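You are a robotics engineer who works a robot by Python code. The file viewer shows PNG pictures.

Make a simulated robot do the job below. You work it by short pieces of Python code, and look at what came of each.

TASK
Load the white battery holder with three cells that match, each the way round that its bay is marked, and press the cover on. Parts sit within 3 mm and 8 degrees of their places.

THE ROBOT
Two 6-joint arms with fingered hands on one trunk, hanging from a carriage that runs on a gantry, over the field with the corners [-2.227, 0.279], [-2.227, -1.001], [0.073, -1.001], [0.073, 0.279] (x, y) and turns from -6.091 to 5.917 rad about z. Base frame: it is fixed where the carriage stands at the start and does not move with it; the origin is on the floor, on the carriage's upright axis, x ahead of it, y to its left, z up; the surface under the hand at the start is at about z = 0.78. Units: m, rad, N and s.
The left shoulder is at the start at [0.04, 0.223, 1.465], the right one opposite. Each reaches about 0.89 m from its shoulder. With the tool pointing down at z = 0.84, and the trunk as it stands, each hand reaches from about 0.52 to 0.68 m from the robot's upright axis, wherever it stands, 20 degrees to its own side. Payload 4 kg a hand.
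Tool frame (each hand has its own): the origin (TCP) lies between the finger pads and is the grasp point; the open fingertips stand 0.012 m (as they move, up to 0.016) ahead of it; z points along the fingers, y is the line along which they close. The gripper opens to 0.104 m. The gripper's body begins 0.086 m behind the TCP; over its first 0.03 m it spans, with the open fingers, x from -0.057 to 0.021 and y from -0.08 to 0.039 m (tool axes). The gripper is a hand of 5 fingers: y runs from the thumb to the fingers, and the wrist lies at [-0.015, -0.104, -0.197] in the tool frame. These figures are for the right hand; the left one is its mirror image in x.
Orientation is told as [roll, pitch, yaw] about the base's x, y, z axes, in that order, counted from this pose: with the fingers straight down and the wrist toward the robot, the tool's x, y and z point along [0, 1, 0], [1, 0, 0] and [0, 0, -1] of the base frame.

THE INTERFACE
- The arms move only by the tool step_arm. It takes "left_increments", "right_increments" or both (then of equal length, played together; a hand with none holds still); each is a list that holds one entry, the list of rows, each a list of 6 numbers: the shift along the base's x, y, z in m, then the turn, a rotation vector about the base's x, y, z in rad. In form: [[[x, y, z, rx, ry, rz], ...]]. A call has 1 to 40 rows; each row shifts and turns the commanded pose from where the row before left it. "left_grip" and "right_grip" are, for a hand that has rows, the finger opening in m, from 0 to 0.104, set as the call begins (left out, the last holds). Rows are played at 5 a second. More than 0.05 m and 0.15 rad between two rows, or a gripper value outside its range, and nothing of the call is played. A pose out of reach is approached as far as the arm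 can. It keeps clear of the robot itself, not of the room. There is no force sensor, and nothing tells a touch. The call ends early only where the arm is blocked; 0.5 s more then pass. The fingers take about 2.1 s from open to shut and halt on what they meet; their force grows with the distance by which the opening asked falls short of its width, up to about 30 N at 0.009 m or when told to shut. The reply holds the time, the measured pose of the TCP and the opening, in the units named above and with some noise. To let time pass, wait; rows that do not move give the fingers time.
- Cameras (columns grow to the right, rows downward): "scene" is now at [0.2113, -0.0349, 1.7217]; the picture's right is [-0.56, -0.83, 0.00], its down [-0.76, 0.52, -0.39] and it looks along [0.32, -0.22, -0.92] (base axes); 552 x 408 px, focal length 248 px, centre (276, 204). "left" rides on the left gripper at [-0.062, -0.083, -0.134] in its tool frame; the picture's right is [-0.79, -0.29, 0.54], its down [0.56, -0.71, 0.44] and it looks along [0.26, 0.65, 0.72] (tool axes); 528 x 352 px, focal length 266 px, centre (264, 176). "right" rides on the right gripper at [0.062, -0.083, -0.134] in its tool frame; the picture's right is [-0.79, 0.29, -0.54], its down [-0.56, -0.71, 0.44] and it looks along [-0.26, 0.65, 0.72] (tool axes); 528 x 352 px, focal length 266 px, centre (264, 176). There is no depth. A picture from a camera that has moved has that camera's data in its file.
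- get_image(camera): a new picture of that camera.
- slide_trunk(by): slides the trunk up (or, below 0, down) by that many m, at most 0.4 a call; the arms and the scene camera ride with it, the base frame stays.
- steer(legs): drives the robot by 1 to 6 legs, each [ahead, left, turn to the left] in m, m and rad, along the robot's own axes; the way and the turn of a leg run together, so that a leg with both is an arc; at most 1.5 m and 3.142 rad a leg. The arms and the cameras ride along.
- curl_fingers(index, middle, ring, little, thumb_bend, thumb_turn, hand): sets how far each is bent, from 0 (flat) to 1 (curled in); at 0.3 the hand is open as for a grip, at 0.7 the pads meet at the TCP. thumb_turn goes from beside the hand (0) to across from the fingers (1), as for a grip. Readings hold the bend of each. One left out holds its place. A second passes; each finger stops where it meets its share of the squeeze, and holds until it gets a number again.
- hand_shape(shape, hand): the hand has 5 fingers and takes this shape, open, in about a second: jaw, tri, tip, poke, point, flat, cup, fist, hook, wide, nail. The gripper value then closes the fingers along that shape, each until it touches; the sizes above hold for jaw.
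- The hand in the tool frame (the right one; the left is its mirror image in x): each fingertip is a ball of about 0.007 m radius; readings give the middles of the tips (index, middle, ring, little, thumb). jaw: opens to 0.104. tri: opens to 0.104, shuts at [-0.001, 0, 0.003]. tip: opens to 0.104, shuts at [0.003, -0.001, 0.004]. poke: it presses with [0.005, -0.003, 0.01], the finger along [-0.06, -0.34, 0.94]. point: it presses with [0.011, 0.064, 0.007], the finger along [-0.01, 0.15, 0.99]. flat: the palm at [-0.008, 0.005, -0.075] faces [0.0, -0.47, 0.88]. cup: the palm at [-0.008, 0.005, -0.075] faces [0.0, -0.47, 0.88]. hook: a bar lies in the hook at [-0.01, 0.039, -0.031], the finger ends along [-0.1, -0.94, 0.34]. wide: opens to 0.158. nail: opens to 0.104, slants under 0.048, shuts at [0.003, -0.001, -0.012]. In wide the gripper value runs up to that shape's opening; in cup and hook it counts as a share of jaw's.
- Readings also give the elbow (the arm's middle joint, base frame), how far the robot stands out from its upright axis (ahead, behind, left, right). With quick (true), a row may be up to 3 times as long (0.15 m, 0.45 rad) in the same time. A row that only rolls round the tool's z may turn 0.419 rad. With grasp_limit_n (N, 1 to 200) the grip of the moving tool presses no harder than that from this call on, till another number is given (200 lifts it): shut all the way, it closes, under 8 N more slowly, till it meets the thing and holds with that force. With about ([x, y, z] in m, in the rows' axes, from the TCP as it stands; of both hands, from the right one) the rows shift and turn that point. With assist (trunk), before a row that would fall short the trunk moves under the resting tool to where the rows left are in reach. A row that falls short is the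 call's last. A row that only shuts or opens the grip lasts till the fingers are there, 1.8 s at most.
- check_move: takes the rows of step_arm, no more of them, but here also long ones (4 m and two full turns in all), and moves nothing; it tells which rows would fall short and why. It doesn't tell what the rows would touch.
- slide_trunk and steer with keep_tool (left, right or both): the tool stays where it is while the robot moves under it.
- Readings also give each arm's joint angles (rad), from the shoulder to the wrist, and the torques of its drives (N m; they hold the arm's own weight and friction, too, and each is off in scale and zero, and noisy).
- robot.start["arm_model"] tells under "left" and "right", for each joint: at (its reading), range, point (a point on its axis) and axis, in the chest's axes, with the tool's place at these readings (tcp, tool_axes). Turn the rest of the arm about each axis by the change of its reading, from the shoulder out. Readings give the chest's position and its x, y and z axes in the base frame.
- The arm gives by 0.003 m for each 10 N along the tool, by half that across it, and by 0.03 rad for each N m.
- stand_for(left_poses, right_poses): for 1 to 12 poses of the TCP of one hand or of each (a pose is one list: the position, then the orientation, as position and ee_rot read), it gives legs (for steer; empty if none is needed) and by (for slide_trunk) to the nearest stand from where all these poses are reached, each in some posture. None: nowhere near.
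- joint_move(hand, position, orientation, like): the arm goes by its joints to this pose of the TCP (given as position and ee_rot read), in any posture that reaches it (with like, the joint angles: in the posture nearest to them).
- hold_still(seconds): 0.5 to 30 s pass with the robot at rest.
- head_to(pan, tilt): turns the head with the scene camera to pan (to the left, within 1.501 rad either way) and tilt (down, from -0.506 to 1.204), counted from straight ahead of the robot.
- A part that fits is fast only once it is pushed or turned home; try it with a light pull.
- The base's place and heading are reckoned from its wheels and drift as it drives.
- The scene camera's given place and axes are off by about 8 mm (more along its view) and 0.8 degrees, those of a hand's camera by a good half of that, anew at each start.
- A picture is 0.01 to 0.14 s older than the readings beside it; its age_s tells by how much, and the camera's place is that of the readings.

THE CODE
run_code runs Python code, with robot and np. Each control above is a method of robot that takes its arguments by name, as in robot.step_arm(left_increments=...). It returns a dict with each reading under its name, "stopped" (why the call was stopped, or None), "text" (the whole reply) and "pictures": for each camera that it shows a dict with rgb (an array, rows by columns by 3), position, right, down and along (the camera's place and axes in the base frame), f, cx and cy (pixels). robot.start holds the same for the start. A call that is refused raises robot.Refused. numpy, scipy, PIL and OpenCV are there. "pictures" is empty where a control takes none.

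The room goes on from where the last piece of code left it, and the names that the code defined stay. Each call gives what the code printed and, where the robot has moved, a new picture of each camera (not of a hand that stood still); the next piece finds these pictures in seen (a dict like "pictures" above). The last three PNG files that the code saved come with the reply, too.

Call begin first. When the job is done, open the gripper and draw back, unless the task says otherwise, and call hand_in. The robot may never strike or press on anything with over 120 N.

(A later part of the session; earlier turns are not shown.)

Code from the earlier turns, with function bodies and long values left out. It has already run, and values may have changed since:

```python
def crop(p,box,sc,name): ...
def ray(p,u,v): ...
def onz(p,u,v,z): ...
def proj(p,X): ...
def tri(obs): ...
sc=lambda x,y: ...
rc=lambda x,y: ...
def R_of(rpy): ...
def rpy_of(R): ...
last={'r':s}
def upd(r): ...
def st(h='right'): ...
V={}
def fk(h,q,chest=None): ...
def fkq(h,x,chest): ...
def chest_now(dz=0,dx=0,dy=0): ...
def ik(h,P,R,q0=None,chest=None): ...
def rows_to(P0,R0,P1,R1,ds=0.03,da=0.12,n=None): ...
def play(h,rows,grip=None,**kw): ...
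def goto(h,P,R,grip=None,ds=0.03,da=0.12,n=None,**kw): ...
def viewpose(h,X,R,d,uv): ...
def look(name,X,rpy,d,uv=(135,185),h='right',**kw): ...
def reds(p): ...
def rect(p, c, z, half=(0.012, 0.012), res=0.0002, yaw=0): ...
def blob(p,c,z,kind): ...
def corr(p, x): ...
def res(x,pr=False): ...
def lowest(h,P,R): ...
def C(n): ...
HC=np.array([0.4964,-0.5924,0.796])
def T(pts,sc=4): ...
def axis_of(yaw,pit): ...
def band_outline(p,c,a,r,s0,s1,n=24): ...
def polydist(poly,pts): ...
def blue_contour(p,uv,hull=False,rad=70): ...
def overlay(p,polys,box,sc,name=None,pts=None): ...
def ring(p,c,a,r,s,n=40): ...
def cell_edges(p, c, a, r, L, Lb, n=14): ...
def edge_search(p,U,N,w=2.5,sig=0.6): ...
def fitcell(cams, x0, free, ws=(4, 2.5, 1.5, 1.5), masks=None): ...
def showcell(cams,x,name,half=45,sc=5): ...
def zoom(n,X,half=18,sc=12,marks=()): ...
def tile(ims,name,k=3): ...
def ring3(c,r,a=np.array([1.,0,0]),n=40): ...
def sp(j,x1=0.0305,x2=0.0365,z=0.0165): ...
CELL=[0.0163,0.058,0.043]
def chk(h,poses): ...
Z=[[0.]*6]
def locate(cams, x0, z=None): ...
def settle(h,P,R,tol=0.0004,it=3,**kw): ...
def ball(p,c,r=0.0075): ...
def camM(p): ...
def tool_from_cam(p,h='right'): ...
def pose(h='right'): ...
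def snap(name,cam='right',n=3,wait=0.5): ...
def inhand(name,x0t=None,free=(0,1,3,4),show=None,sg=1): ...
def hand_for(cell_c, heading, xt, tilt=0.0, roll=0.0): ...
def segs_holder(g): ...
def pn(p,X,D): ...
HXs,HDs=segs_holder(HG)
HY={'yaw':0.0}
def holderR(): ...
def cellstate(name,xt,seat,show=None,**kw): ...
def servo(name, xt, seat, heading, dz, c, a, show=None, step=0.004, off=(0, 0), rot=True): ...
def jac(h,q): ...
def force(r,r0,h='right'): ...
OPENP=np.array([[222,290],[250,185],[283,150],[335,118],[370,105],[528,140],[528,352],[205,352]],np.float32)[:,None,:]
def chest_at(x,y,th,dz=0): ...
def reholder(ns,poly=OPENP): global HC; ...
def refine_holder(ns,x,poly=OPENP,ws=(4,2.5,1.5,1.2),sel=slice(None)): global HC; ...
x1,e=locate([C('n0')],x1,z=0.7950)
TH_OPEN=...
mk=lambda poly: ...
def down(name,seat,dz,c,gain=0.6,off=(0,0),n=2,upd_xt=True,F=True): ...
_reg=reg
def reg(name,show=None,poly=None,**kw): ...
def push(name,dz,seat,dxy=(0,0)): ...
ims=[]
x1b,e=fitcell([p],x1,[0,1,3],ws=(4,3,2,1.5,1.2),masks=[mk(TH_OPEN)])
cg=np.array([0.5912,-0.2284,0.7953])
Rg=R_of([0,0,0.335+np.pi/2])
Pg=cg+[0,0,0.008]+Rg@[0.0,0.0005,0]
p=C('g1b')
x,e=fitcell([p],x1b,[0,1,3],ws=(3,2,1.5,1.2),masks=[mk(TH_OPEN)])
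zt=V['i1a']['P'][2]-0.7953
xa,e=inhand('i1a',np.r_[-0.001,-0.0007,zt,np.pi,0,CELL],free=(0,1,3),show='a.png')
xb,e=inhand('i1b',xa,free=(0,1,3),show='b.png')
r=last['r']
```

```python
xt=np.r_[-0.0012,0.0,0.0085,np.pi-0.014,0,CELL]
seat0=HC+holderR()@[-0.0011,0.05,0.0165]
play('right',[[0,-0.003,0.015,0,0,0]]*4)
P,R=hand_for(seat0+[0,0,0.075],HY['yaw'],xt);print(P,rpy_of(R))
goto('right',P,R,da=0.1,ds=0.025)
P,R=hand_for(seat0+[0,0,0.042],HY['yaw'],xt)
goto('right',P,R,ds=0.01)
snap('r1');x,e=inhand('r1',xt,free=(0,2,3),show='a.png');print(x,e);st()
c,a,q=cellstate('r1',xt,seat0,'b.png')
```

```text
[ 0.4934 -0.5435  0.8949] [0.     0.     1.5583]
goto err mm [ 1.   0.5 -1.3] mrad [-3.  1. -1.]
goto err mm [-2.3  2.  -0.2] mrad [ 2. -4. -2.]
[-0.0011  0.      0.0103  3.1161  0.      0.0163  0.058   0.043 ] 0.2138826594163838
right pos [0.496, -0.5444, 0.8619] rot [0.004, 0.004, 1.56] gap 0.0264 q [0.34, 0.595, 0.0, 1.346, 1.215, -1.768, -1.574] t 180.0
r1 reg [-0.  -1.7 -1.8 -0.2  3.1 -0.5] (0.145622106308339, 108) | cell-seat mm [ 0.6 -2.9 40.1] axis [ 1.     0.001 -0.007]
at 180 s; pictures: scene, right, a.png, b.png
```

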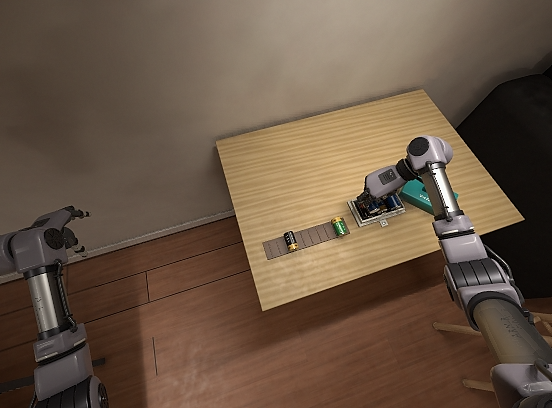

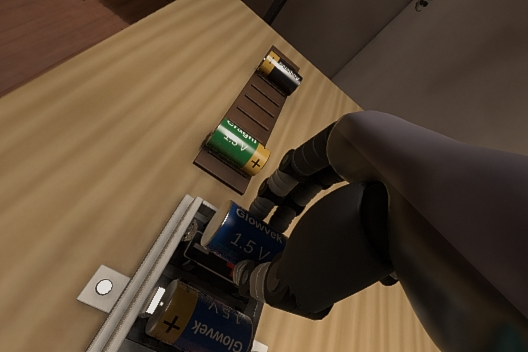

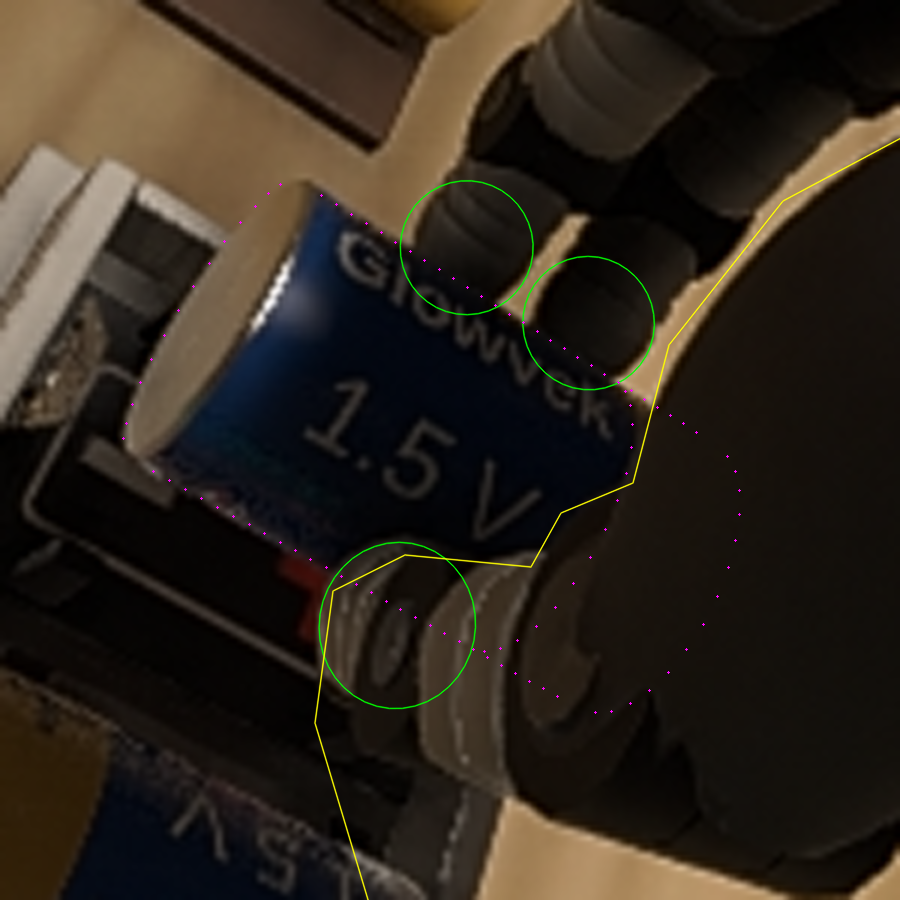

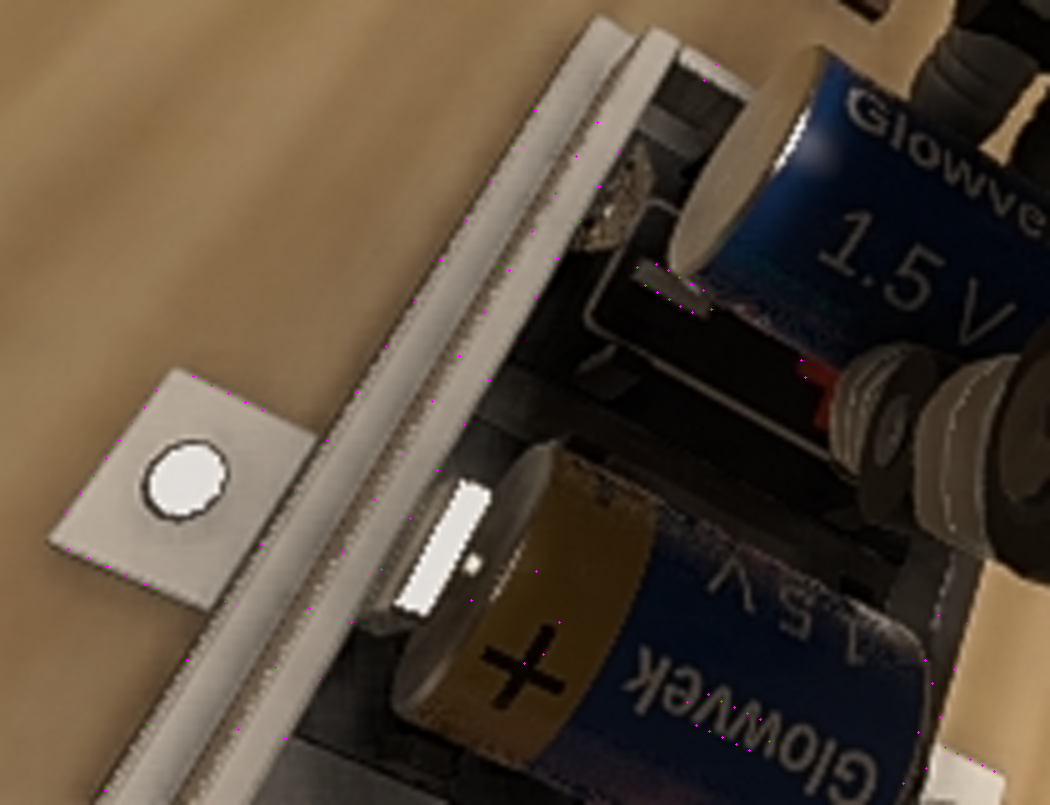

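```python
xt=np.r_[-0.0012,-0.0004,0.0108,np.pi-0.014,0,CELL];ref=V['r1']['r']
c,a,q=cellstate('r1',xt,seat0)
c,a,q=down('r2',seat0,0.029,c,gain=0.8,n=3,upd_xt=False);ref=V['r2']['r']
for i,dz in enumerate([0.026,0.022,0.018,0.014]):
    c,a,q=down('r%d'%(i+3),seat0,dz,c,gain=0.5,upd_xt=False)
    F=force(last['r'],ref)
    if F[2]>2.5: break
tile([overlay(V[n],[],np.array([160,170,300,310]),5) for n in ['r3','r%d'%(i+3)]],'b.png')
```

```text
r1 reg [-0.  -1.7 -1.8 -0.2  3.1 -0.5] (0.145622106308339, 108) | cell-seat mm [ 0.6 -3.3 37.8] axis [ 1.     0.001 -0.007]
   cmd [-0.5  2.7 -8.8] inhand [-0.0011 -0.0004  0.0098  3.1163] 0.31 gap 0.0264 F [ 0.1  0.5 -0.1] [ 20.    4.5  19.2   2.3 -22.1   2.9]
r2 reg [ 2.  -0.9 -2.   0.1 11.8 -1.5] (0.2169134474630366, 97) | cell-seat mm [ 0.5 -1.4 27.9] axis [ 1.     0.002 -0.016]
   cmd [-0.3  0.7 -1.9] inhand [-0.0009 -0.0004  0.01    3.1362] 0.29 gap 0.0262 F [ 0.1 -0.3 -0.5] [ 20.    4.5  20.1   4.1 -20.4   3.2]
r3 reg [-1.2 -1.  -1.7 -0.3  0.8 -0.2] (0.17144104976963775, 94) | cell-seat mm [ 0.4 -0.3 27.2] axis [ 1.     0.    -0.006]
   cmd [-0.2  0.2 -5.2] inhand [-0.001  -0.0004  0.0098  3.1106] 0.28 gap 0.0261 F [-0.2 -0.   0.3] [ 20.    4.5  20.9   4.2 -20.4   3.2]
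r4 reg [-2.2 -0.3  0.2 -0.1  0.3  0.7] (0.2209079186664531, 70) | cell-seat mm [-0.8  1.9 23.7] axis [ 1.     0.002 -0.005]
   cmd [ 0.4 -0.9 -5.7] inhand [-0.0006 -0.0004  0.0097  3.1363] 0.29 gap 0.0261 F [1.1 0.2 1.5] [ 20.    4.5  20.    4.3 -20.4   3.2]
r5 reg [ 1.   0.7 -2.6  0.3  8.8 -0. ] (0.24269820988077848, 85) | cell-seat mm [ 1.  -0.4 16.3] axis [ 1.    -0.    -0.014]
   cmd [-0.5  0.2 -2.3] inhand [ 0.0002 -0.0004  0.0102  3.2075] 0.19 gap 0.0261 F [2.4 1.5 3.6] [ 20.    4.5  20.    4.3 -20.9   2.7]
r6 reg [ 0.  -1.3 -1.2 -0.2  6.1 -1.1] (0.1950481343769143, 86) | cell-seat mm [ 1.9 -0.7 14.7] axis [ 1.     0.001 -0.009]
at 186 s; pictures: scene, right, b.png
```

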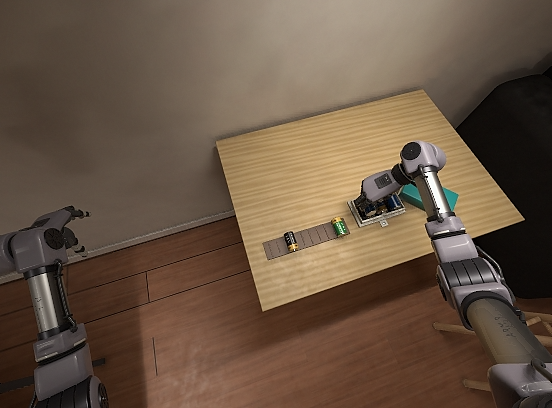

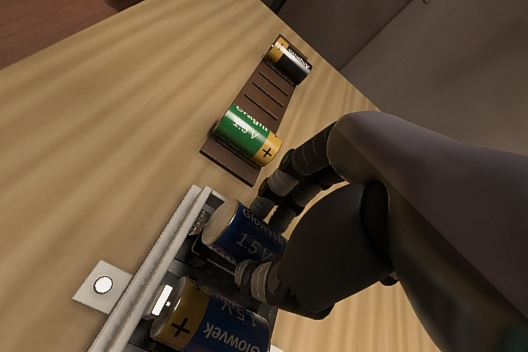

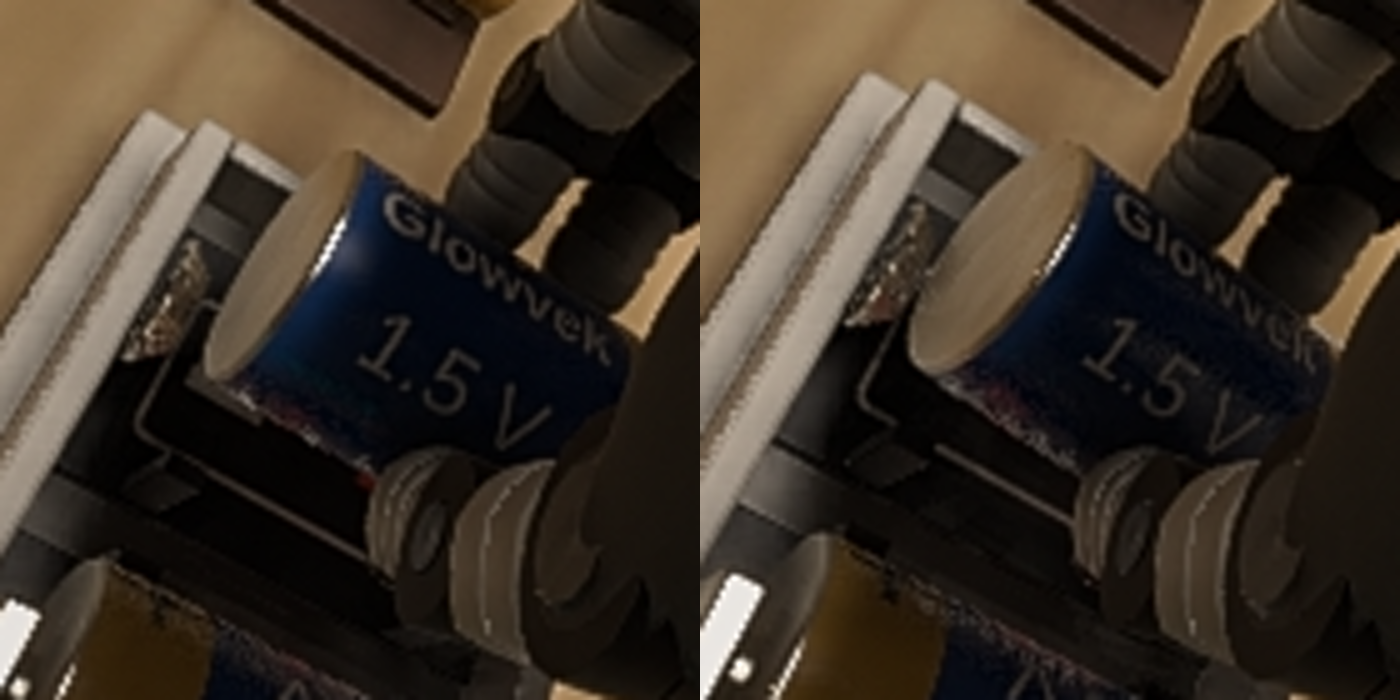

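```python
play('right',[[0,0,0.005,0,0,0]]*4)
snap('r7');print(force(last['r'],ref),last['r']['right_finger_gap'])
def cell_edges(p,c,a,r,L,Lb,n=14):
    d=np.array(p['position'])-c;dn=d-(d@a)*a;D=np.linalg.norm(dn);e1=dn/D;e2=np.cross(a,e1)
    th=np.arccos(r/D);curves=[]
    def arc(s,t): return c+s*a+r*(np.cos(t)[:,None]*e1+np.sin(t)[:,None]*e2)
    ss=np.linspace(-L/2+0.003,L/2-0.003,2*n)
    for sg in(1,-1): curves.append(c+ss[:,None]*a+r*(np.cos(th)*e1+sg*np.sin(th)*e2))
    t=np.linspace(-th*.85,th*.85,n)
    curves.append(arc(-L/2+Lb,t))
    for sg in (1,-1):
        vis=sg*(d@a)>L/2+0.02
        curves.append(arc(sg*L/2,np.pi+np.linspace(-th,th,n)*.95) if vis else arc(sg*L/2,t))
        curves.append(arc(sg*(L/2-0.0003),t))
    U=[];N=[]
    for cv in curves:
        uv=proj(p,cv);tg=np.gradient(uv,axis=0);tg/=np.linalg.norm(tg,axis=1)[:,None]
        U.append(uv);N.append(np.stack([-tg[:,1],tg[:,0]],1))
    return U,N
for n,pit in [('r1',0),('r3',0),('r4',0),('r5',0.1),('r6',0.2),('r7',0.2)]:
    x0=xt.copy();x0[4]=pit
    x,e=inhand(n,x0,free=(0,2,3,4),show={'r1':'b.png','r7':'a.png'}.get(n));print(n,x[:5],e)
```

```text
[-0.2815 -0.2419  0.0414] 0.0262
r1 [-0.001  -0.0004  0.0098  3.122  -0.0034] 0.2786051250535535
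r3 [-0.001  -0.0004  0.0099  3.127   0.0071] 0.3099593910917311
r4 [-0.001  -0.0004  0.0098  3.1067  0.0132] 0.22225906436862272
r5 [-0.001  -0.0004  0.0098  3.1098  0.0618] 0.27033109648671394
r6 [-0.0011 -0.0004  0.0096  3.1111  0.1741] 0.186950839400405
r7 [-0.0013 -0.0004  0.0104  3.1211  0.0899] 0.1854507463550173
at 188 s; pictures: scene, right, b.png, a.png
```

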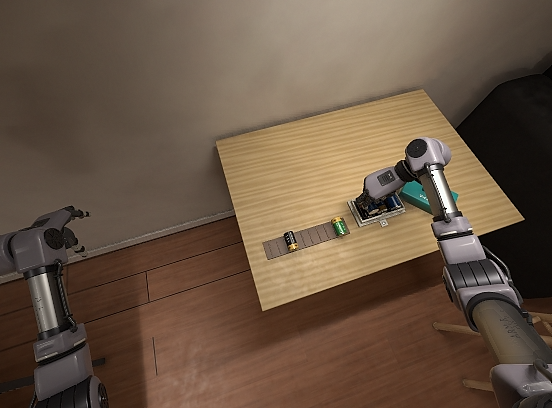

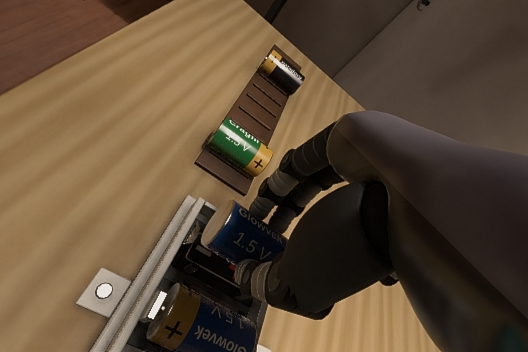

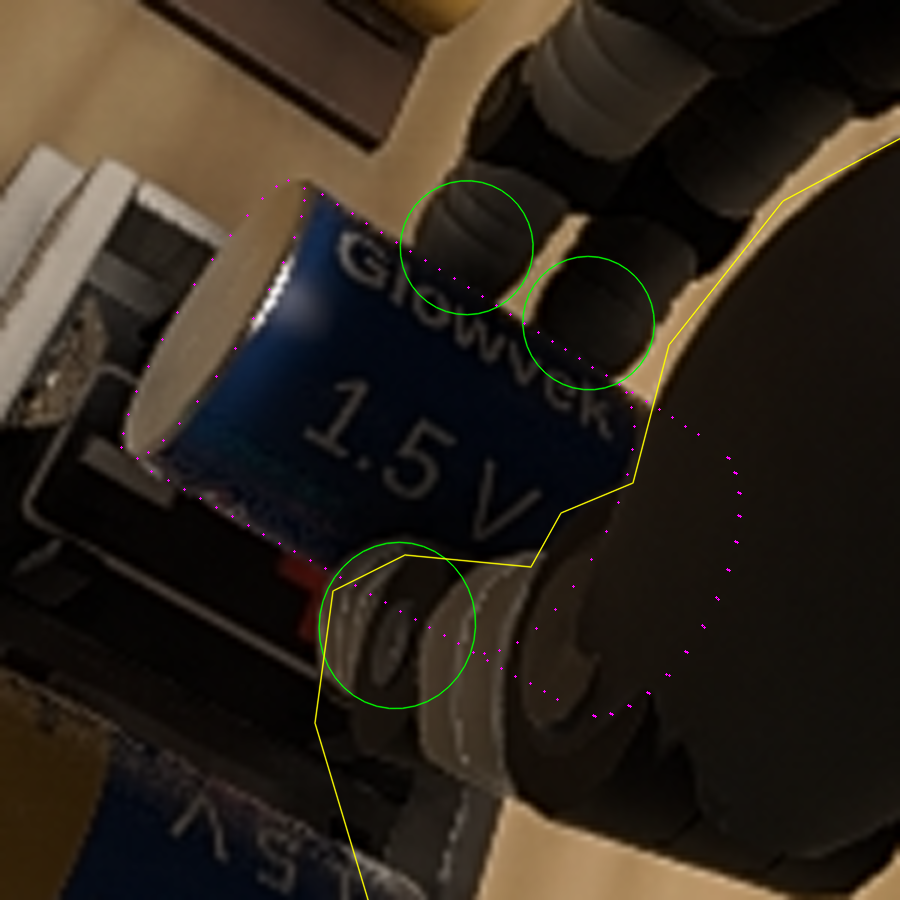

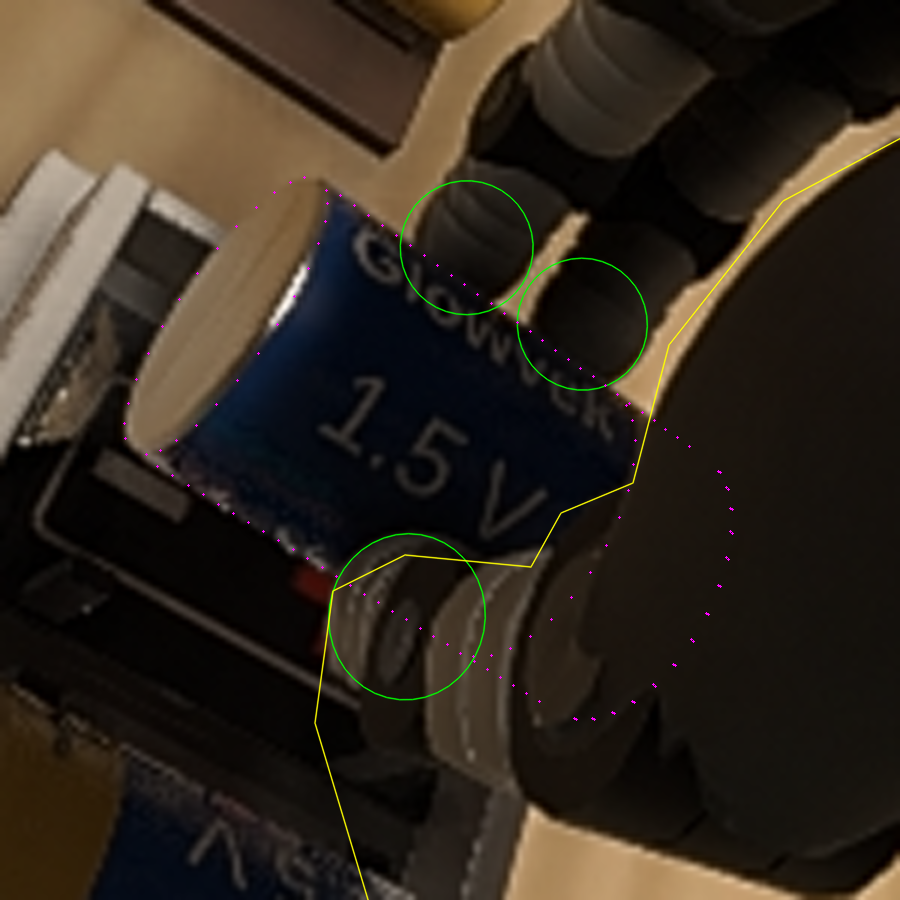

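```python
xt,e=inhand('r7',x,free=(0,2,3,4));c,a,q=cellstate('r7',xt,seat0)
rv=np.cross(a,axis_of(HY['yaw'],0));print(rv)
P0,R0=pose();d=(seat0+[0.0005,0,0.033]-c)
play('right',[list(map(float,[*(d/2),*(rv/2)]))]*2,about=list(map(float,R0@xt[:3])))
def meas(name,seat,show=None):
    global xt
    snap(name);xt,e=inhand(name,xt,free=(0,2,3,4))
    print('   inhand',xt[:5],round(e,2),'gap',last['r']['right_finger_gap'],'F',force(last['r'],ref).round(1))
    return cellstate(name,xt,seat,show)
c,a,q=meas('r8',seat0,'a.png');ref=V['r8']['r']
```

```text
r7 reg [ 0.4 -1.6 -1.8 -0.7  0.8  0.3] (0.17251817006744274, 103) | cell-seat mm [-0.6 -0.8 34. ] axis [ 0.995  0.008 -0.096]
[ 0.0001 -0.0965 -0.008 ]
   inhand [-0.0013 -0.0004  0.0104  3.1191  0.089 ] 0.2 gap 0.0262 F [-0.5 -0.4  1.6]
r8 reg [-0.3 -1.2 -1.8 -0.5  0.   0.5] (0.17674543244591073, 107) | cell-seat mm [ 0.8  0.  32.1] axis [ 1.    -0.    -0.004]
at 189 s; pictures: scene, right, a.png
```

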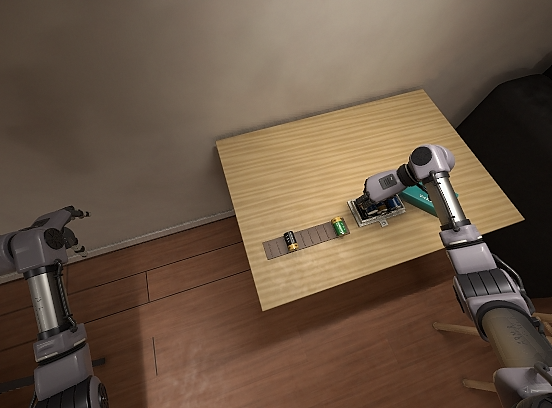

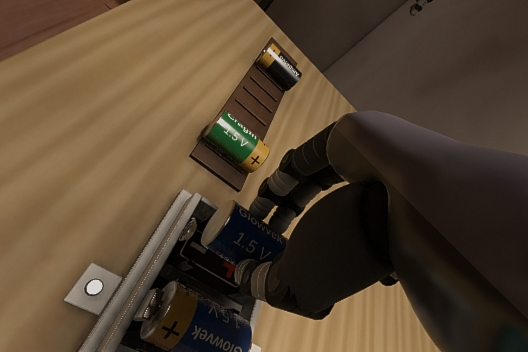

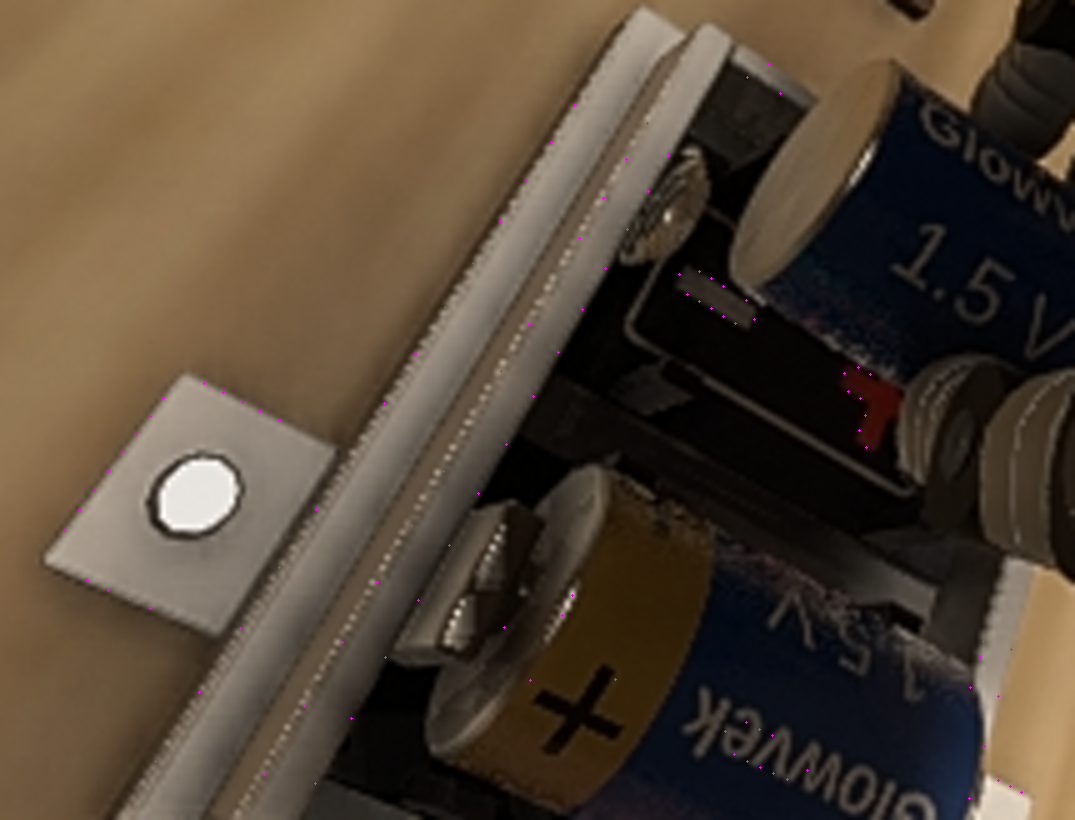

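```python
def step(name,seat,c,dz,off=0.0006,gain=0.5):
    d=seat+[off,0,dz]-c;d[:2]*=gain
    play('right',[list(map(float,[*(d/2),0,0,0]))]*2)
    return meas(name,seat)
for i,dz in enumerate([0.027,0.024,0.021,0.018,0.015,0.012]):
    c,a,q=step('s%d'%i,seat0,c,dz)
    F=force(last['r'],ref)
    if F[2]>2.5 or abs(a[2])>0.04: break
tile([overlay(V[n],[],np.array([160,170,300,310]),5) for n in ['s0','s%d'%i]],'b.png')
```

```text
inhand [-0.0007 -0.0004  0.0109  3.1516  0.0997] 0.16 gap 0.0246 F [ 0.1 -0.3  0.4]
s0 reg [-0.4 -0.3 -1.2 -0.6  5.5  0.5] (0.21662719222693821, 101) | cell-seat mm [ 0.3  0.7 27. ] axis [ 0.999 -0.032 -0.018]
   inhand [-0.0015 -0.0004  0.0113  3.1142  0.0669] 0.26 gap 0.0231 F [ 0.1 -0.  -0. ]
s1 reg [-0.6 -2.2 -2.5 -0.1  1.6 -1.3] (0.250040361392904, 94) | cell-seat mm [ 0.3 -0.4 24.3] axis [1.    0.004 0.019]
   inhand [-0.0015 -0.0004  0.0113  3.1171  0.068 ] 0.21 gap 0.0231 F [ 0.2  0.  -0.1]
s2 reg [ 2.3 -2.  -0.4 -0.1 20.  -0.5] (0.20778259935827872, 92) | cell-seat mm [ 1.9  0.2 20.8] axis [ 1.     0.003 -0.001]
   inhand [-0.0009 -0.0004  0.0112  3.1468  0.0607] 0.17 gap 0.0232 F [ 0.1 -0.4 -0.1]
s3 reg [ 2.9 -1.4  0.3 -0.2 19.3  3.6] (0.27128999787627095, 94) | cell-seat mm [ 0.6  0.7 17.6] axis [ 1.    -0.024  0.006]
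   inhand [-0.0015 -0.0004  0.011   3.1194  0.0658] 0.17 gap 0.023 F [ 0.1 -0.4  0.8]
s4 reg [ 0.  -1.4 -1.2 -0.   0.8 -1.1] (0.1848083506023886, 80) | cell-seat mm [-0.1  0.6 15.8] axis [ 1.    -0.001  0.021]
   inhand [-0.0013 -0.0004  0.0111  3.1293  0.0683] 0.18 gap 0.0237 F [ 0.1 -0.5  0.1]
s5 reg [ 0.9 -2.1  0.8 -0.6  8.   0.9] (0.2006208100602508, 80) | cell-seat mm [ 0.2 -0.7 13.1] axis [ 1.    -0.008  0.01 ]
at 197 s; pictures: scene, right, b.png
```

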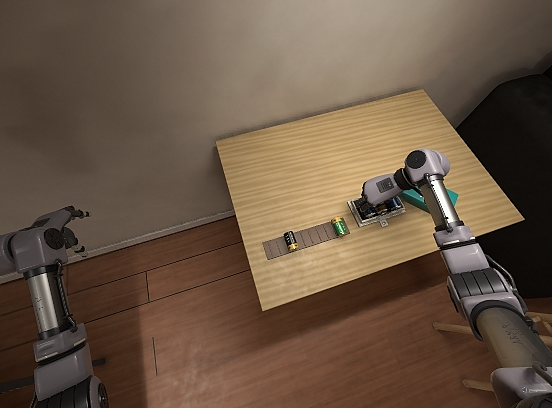

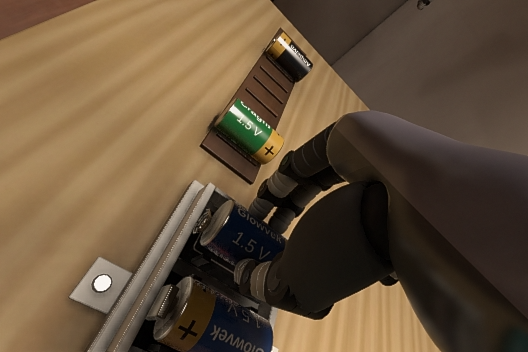

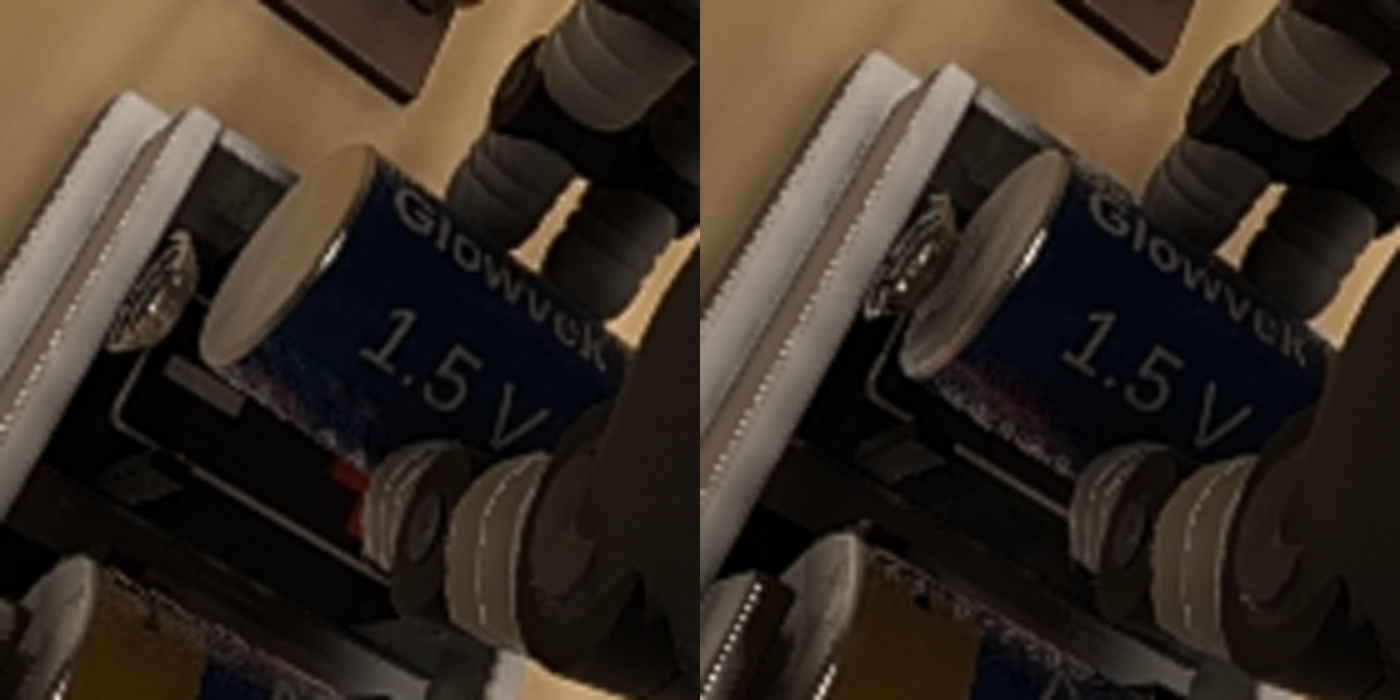

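```python
for i in range(8):
    play('right',[[0,0,-0.003,0,0,0]])
    c,a,q=meas('t%d'%i,seat0)
    F=force(last['r'],ref)
    if F[2]>11 or abs(a[2])>0.1: break
tile([overlay(V[n],[],np.array([160,170,300,310]),5) for n in ['t0','t%d'%i]],'b.png')
```

```text
inhand [-0.0014 -0.0004  0.011   3.1366  0.0779] 0.22 gap 0.024 F [0.8 1.8 3.7]
t0 reg [ 0.2 -3.1 -0.1 -0.5  3.4  6.2] (0.26644536070561253, 74) | cell-seat mm [-0.  -0.4 11.5] axis [ 1.    -0.01   0.006]
   inhand [-0.001  -0.0004  0.0096  3.1393  0.0621] 0.19 gap 0.0245 F [-0.3  3.8  8.2]
t1 reg [ 1.2 -0.3  0.9 -0.3  8.2  1.7] (0.2568758737803186, 78) | cell-seat mm [-0.1  0.2 11.2] axis [ 1.    -0.017  0.017]
   inhand [-0.0009 -0.0004  0.0102  3.1438  0.0677] 0.18 gap 0.0244 F [-0.8  2.3  6.6]
t2 reg [-0.1 -1.5  0.8 -0.8 10.4  0.7] (0.21124008789845744, 75) | cell-seat mm [ 0.3 -0.2  5.4] axis [ 1.    -0.022  0.011]
   inhand [-0.001  -0.0004  0.0103  3.1441  0.0655] 0.21 gap 0.0246 F [-0.5  1.4  6.4]
t3 reg [ 1.4 -1.1 -0.8 -0.6 12.5 -9. ] (0.2531511822269705, 65) | cell-seat mm [ 2.7 -0.8  2.5] axis [ 0.999 -0.033  0.012]
   inhand [-0.0009 -0.0004  0.0125  3.1384  0.1068] 0.31 gap 0.0264 F [-0.5  3.8 10.6]
t4 reg [-1.4 -2.   1.4 -0.2  0.8 -2.9] (0.2150307670679485, 72) | cell-seat mm [-0.1 -0.6  1.2] axis [ 1.    -0.018 -0.016]
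   inhand [-0.0017 -0.0004  0.013   3.1737  0.1204] 0.24 gap 0.0271 F [-1.5  2.9 11.7]
t5 reg [-0.3 -2.5  0.8 -0.7  7.1  3. ] (0.27931974531116777, 78) | cell-seat mm [ 1.4  0.1 -2.8] axis [ 0.998 -0.047 -0.036]
at 203 s; pictures: scene, right, b.png
```

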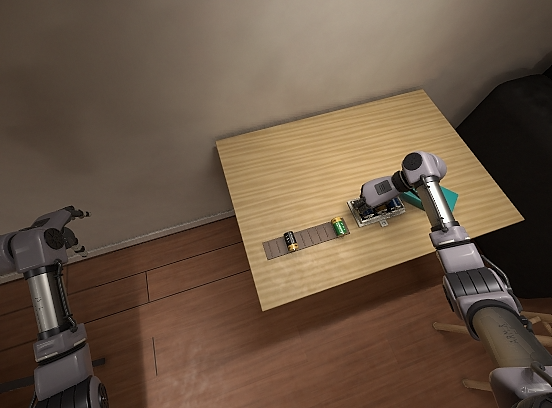

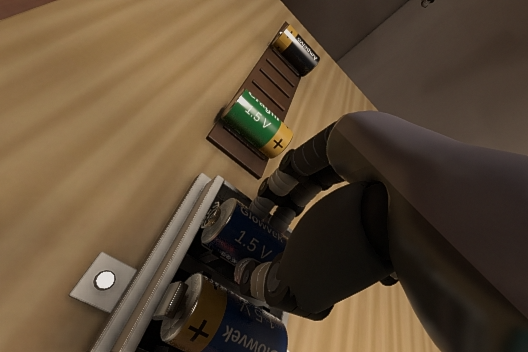

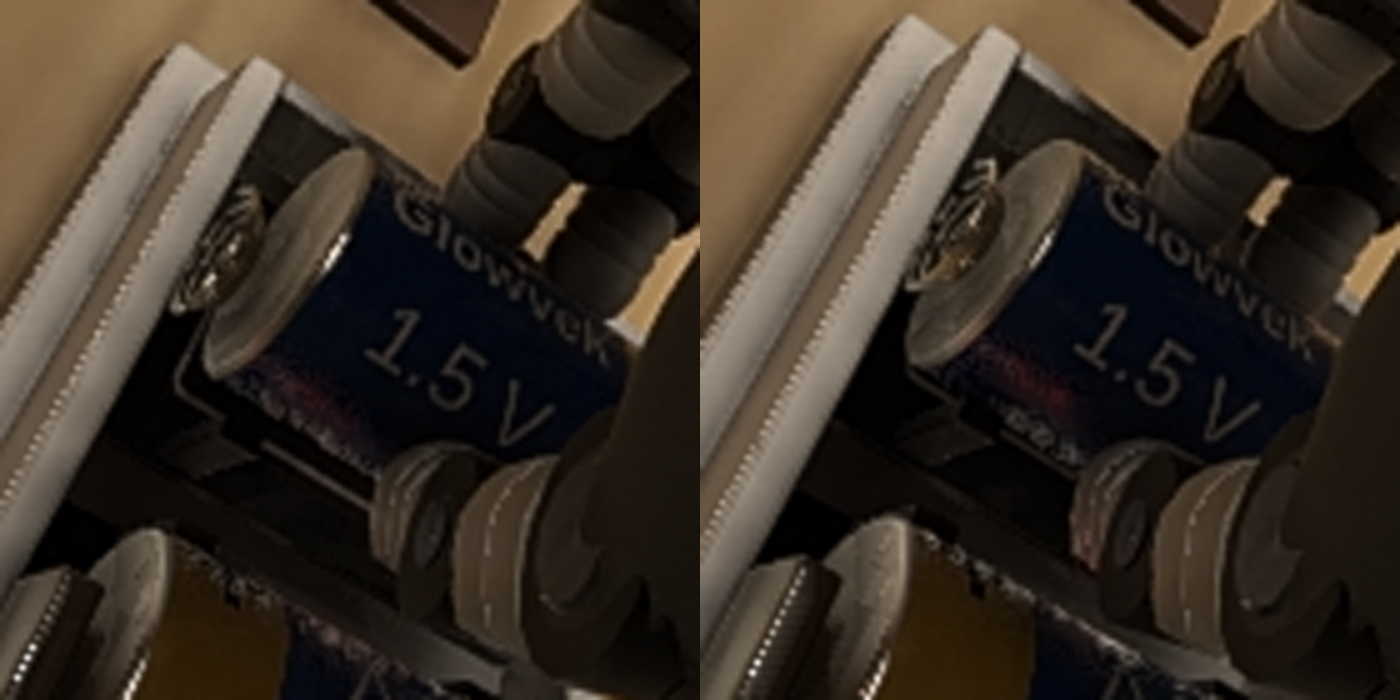

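```python
play('right',[[0,0,0.005,0,0,0]]);print(force(last['r'],ref))
r=play('right',Z,grip=0.033);r=upd(robot.hold_still(seconds=0.5));print(r['right_finger_gap'],(np.array(r['right_fingertips'])[[0,1,4]]*1000).ravel(),force(r,ref).round(1))
play('right',[[0,0,0.004,0,0,0]]*5+[[0,0,0.02,0,0,0]]*2)
look('m5',HC,(0,0.45,0.8),0.26,(130,190),grip=0.055)
look('m6',HC,(0,0.0,0.0),0.27,(140,180))
look('m7',HC,(0,-0.5,0.0),0.30,(140,170))
NOFLOOR=np.abs(HXs[:,2])>1e-6
def survey(ns,show=None):
    qs=[reg(n,poly=OPENP,sel=NOFLOOR) for n in ns];print([q['regerr'] for q in qs]);out=[]
    for j in range(3):
        seat=HC+holderR()@[0.0011 if j==1 else -0.0011,0.05-0.05*j,0.0165]
        x,e=fitcell(qs,np.r_[seat,np.pi if j==1 else 0,0,CELL],[0,1,2,3,4],ws=(2.5,2,1.5,1.2));print(j,(holderR().T@(x[:3]-seat)*1000).round(1),x[3:5].round(3),round(e,2));out.append(x)
    if show:
        ims=[]
        for q in qs:
            U=np.vstack([np.vstack(cell_edges(q,x[:3],axis_of(x[3],x[4]),*CELL)[0]) for x in out]);u,v=proj(q,HC+[0,0,.015]).astype(int);u=max(u,110);v=int(np.clip(v,110,242))
            ims.append(overlay(q,[],np.array([u-110,v-110,u+110,v+110]),4,pts=U))
        tile(ims,show,2)
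    return out
out=survey(['m5','m6','m7'],'a.png')
```

```text
[1.7195 1.1996 1.8766]
0.0328 [  8.4  22.8   3.3  -9.9  24.2   3.9  -1.2 -23.9   2.8] [ 0.2 -0.3  1.4]
goto err mm [-1.7  3.   1. ] mrad [-1. -1.  2.]
m5 [0. 0. 0.] [ 0.5733 -0.6389  0.8972]
goto err mm [1.6 0.7 4. ] mrad [ 1. -6. -3.]
m6 [0. 0. 0.] [ 0.4554 -0.68    0.9003]
goto err mm [-49.8  -4.1 -12.7] mrad [  -0. -340.    7.]
m7 [0. 0. 0.] [ 0.3809 -0.6885  0.8774]
[(0.18313032456824863, 213), (0.18826865142998261, 186), (0.1621915193105864, 183)]
0 [ 0.1  0.  -0.3] [-0.024  0.01 ] 0.29
1 [ 0.   0.4 -0.6] [3.142 0.02 ] 0.21
2 [ 0.2 -0.4  0.9] [-0.016  0.074] 0.2
at 215 s; pictures: scene, right, a.png
```

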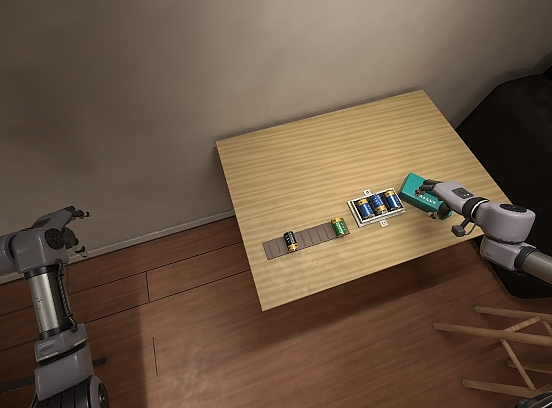

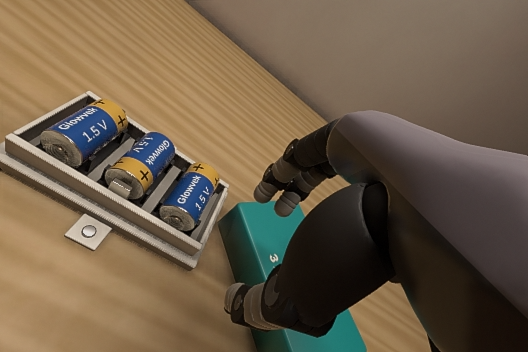

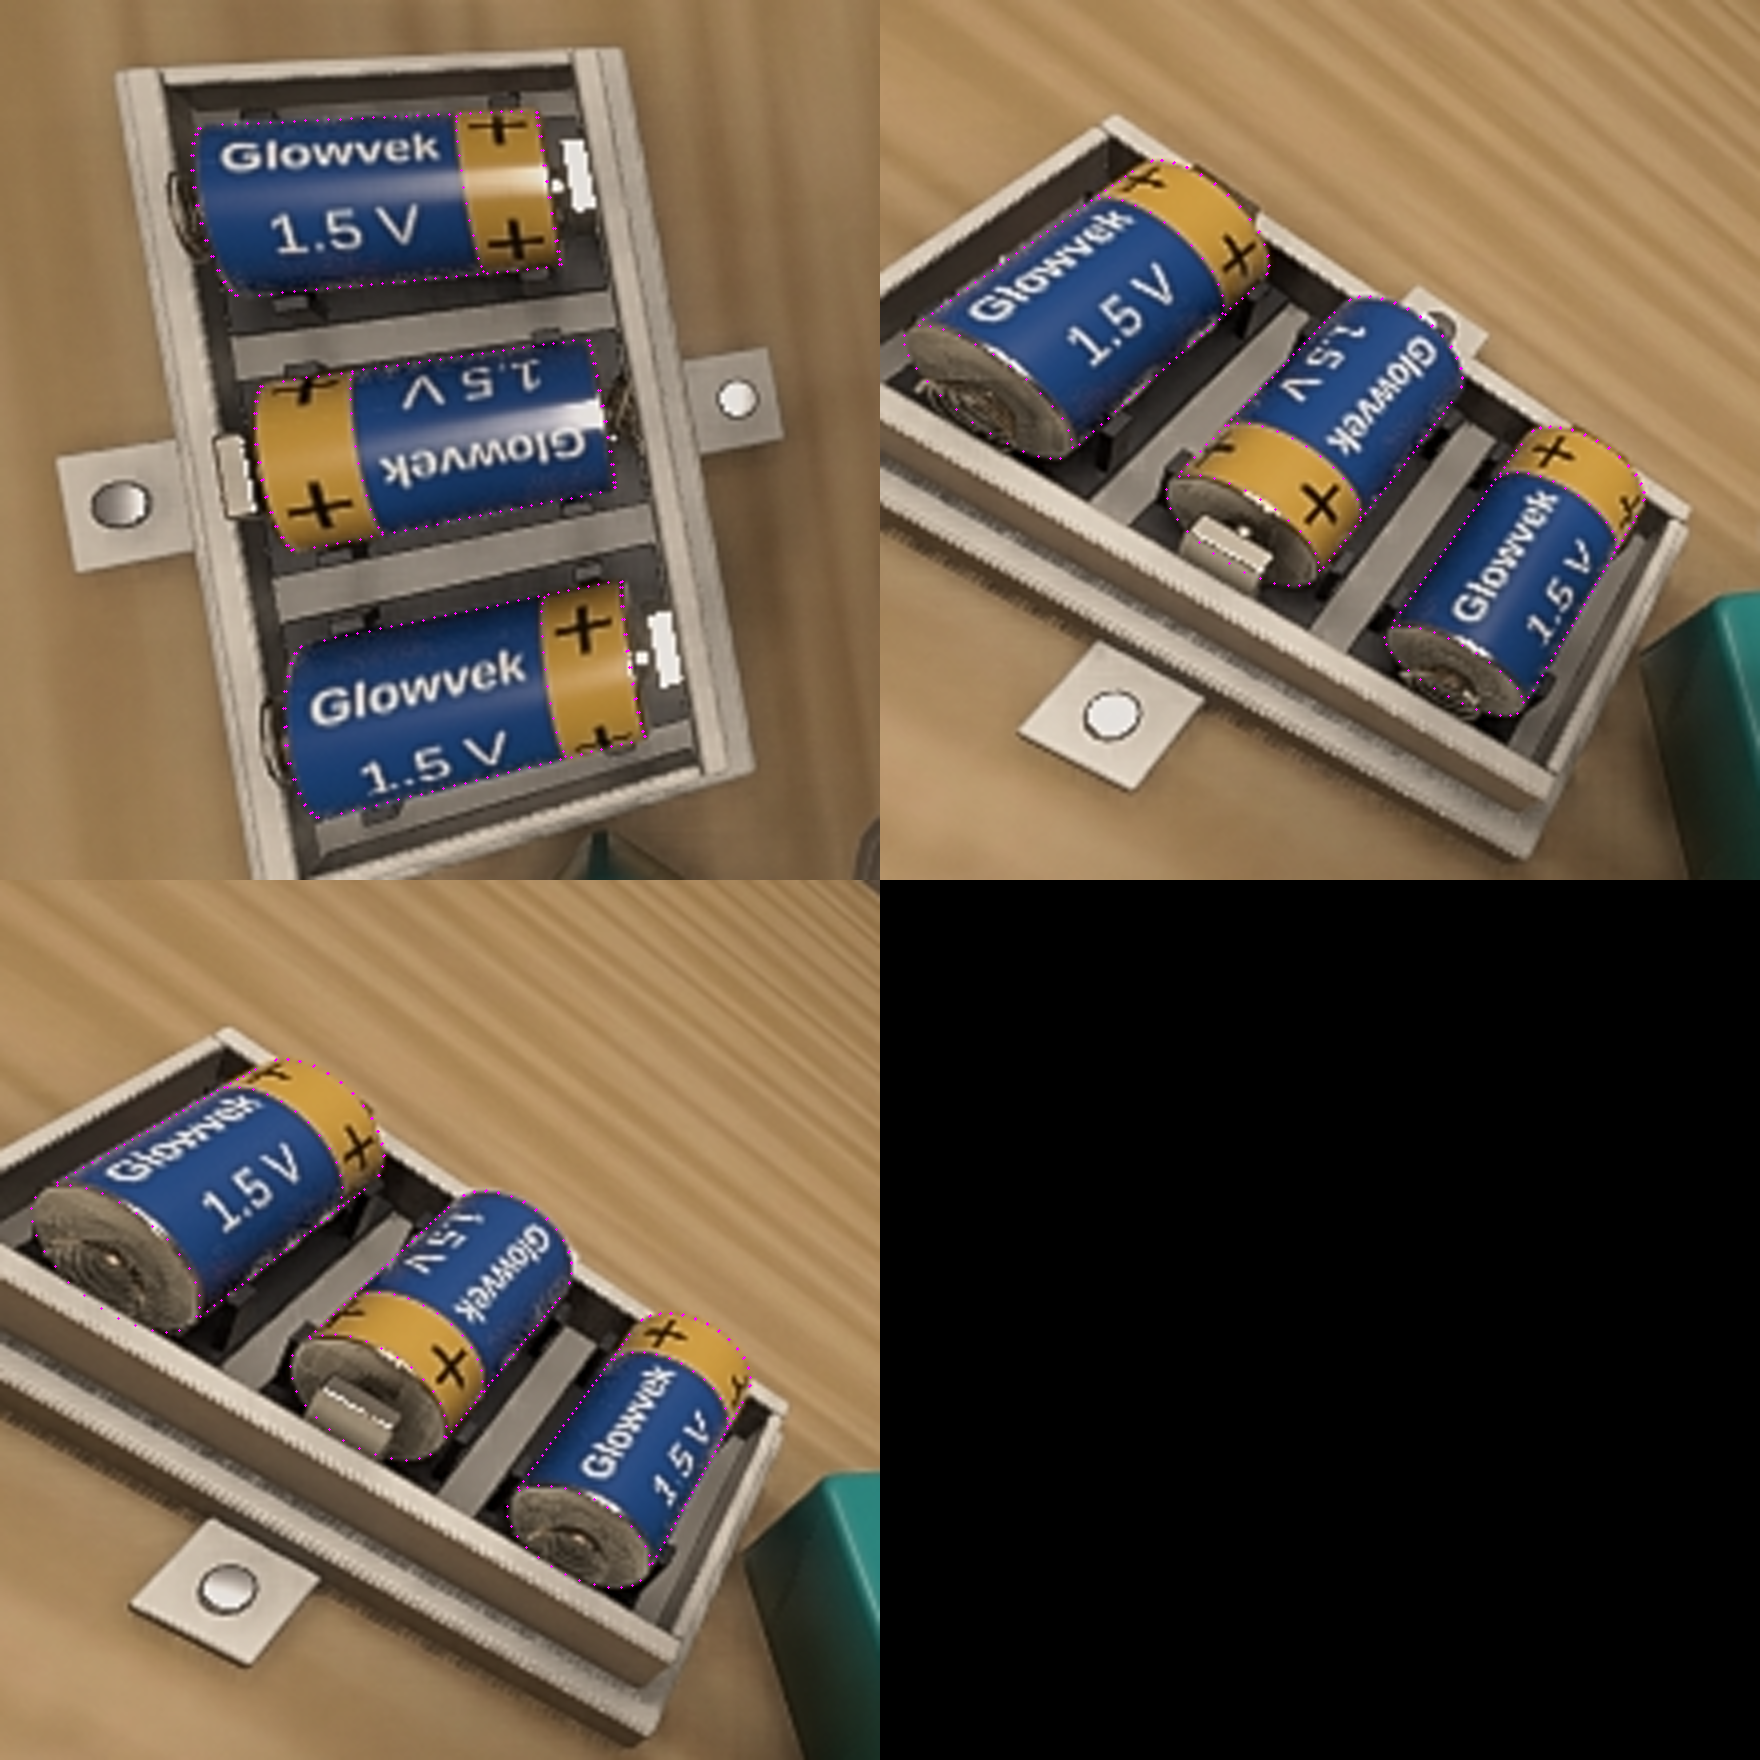

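```python
goto('right',[0.50,-0.60,0.95],R_of([0,0.1,0.3]))
r=upd(robot.steer(legs=[[-0.04,-0.21,0.0]]));print(r['robot x, y, heading'],r['chest position']);st()
look('u1',HC,(0,0.3,0.8),0.28,(130,190))
look('u2',HC,(0,0.1,0.0),0.28,(140,180))
old=HC.copy()
best=None
for dx in (-0.004,0,0.004):
    for dy in (-0.004,0,0.004):
        q=_reg('u1',None,OPENP,x0=[dx,dy,0,0,0,0],ws=(2.5,1.5,1.2),sel=NOFLOOR,sig=(0.01,0.002))
        if best is None or q['regerr'][1]>best['regerr'][1]: best=q
print(best['regx']*1000,best['regerr'])
refine_holder(['u1','u2'],np.r_[HC-best['regx'][:3]*[1,1,0],HY['yaw']],ws=(2.5,2,1.5,1.2),sel=NOFLOOR)
for n in ['u1','u2']: q=reg(n,n+'.png',poly=OPENP,sel=NOFLOOR);print(q['regx']*1000,q['regerr'])
```

```text
goto err mm [-1.4  0.6 -3.2] mrad [-1. -2. -2.]
[0.0039, -0.3329, 0.006] [0.0045, -0.336, 1.3349]
right pos [0.4665, -0.8051, 0.9519] rot [0.003, 0.103, 0.311] gap 0.055 q [-0.04, 0.956, 0.0, 1.876, 1.0, -1.162, -0.059] t 218.4
goto err mm [-0.7 -1.6  1.4] mrad [-3. -1. -0.]
u1 [0. 0. 0.] [ 0.5621 -0.6532  0.9191]
goto err mm [ 0.4  0.8 -1.7] mrad [-5. -2. -4.]
u2 [0. 0. 0.] [ 0.4625 -0.6809  0.9131]
[-2.5486 -0.7812 -0.5785 -0.2239 -7.1427 -0.1242] (0.17959293556649314, 210)
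holder [ 0.4964 -0.5926  0.7961  0.0014] 0.19586089903080972
[-1.619   0.0868  0.6302 -0.1885 -6.1264  0.0427] (0.18175736699304706, 210)
[-0.0353  0.2682 -0.2755 -1.2182  0.1822  0.1257] (0.17527886384166666, 202)
at 225 s; pictures: scene, right, left, u1.png, u2.png
```

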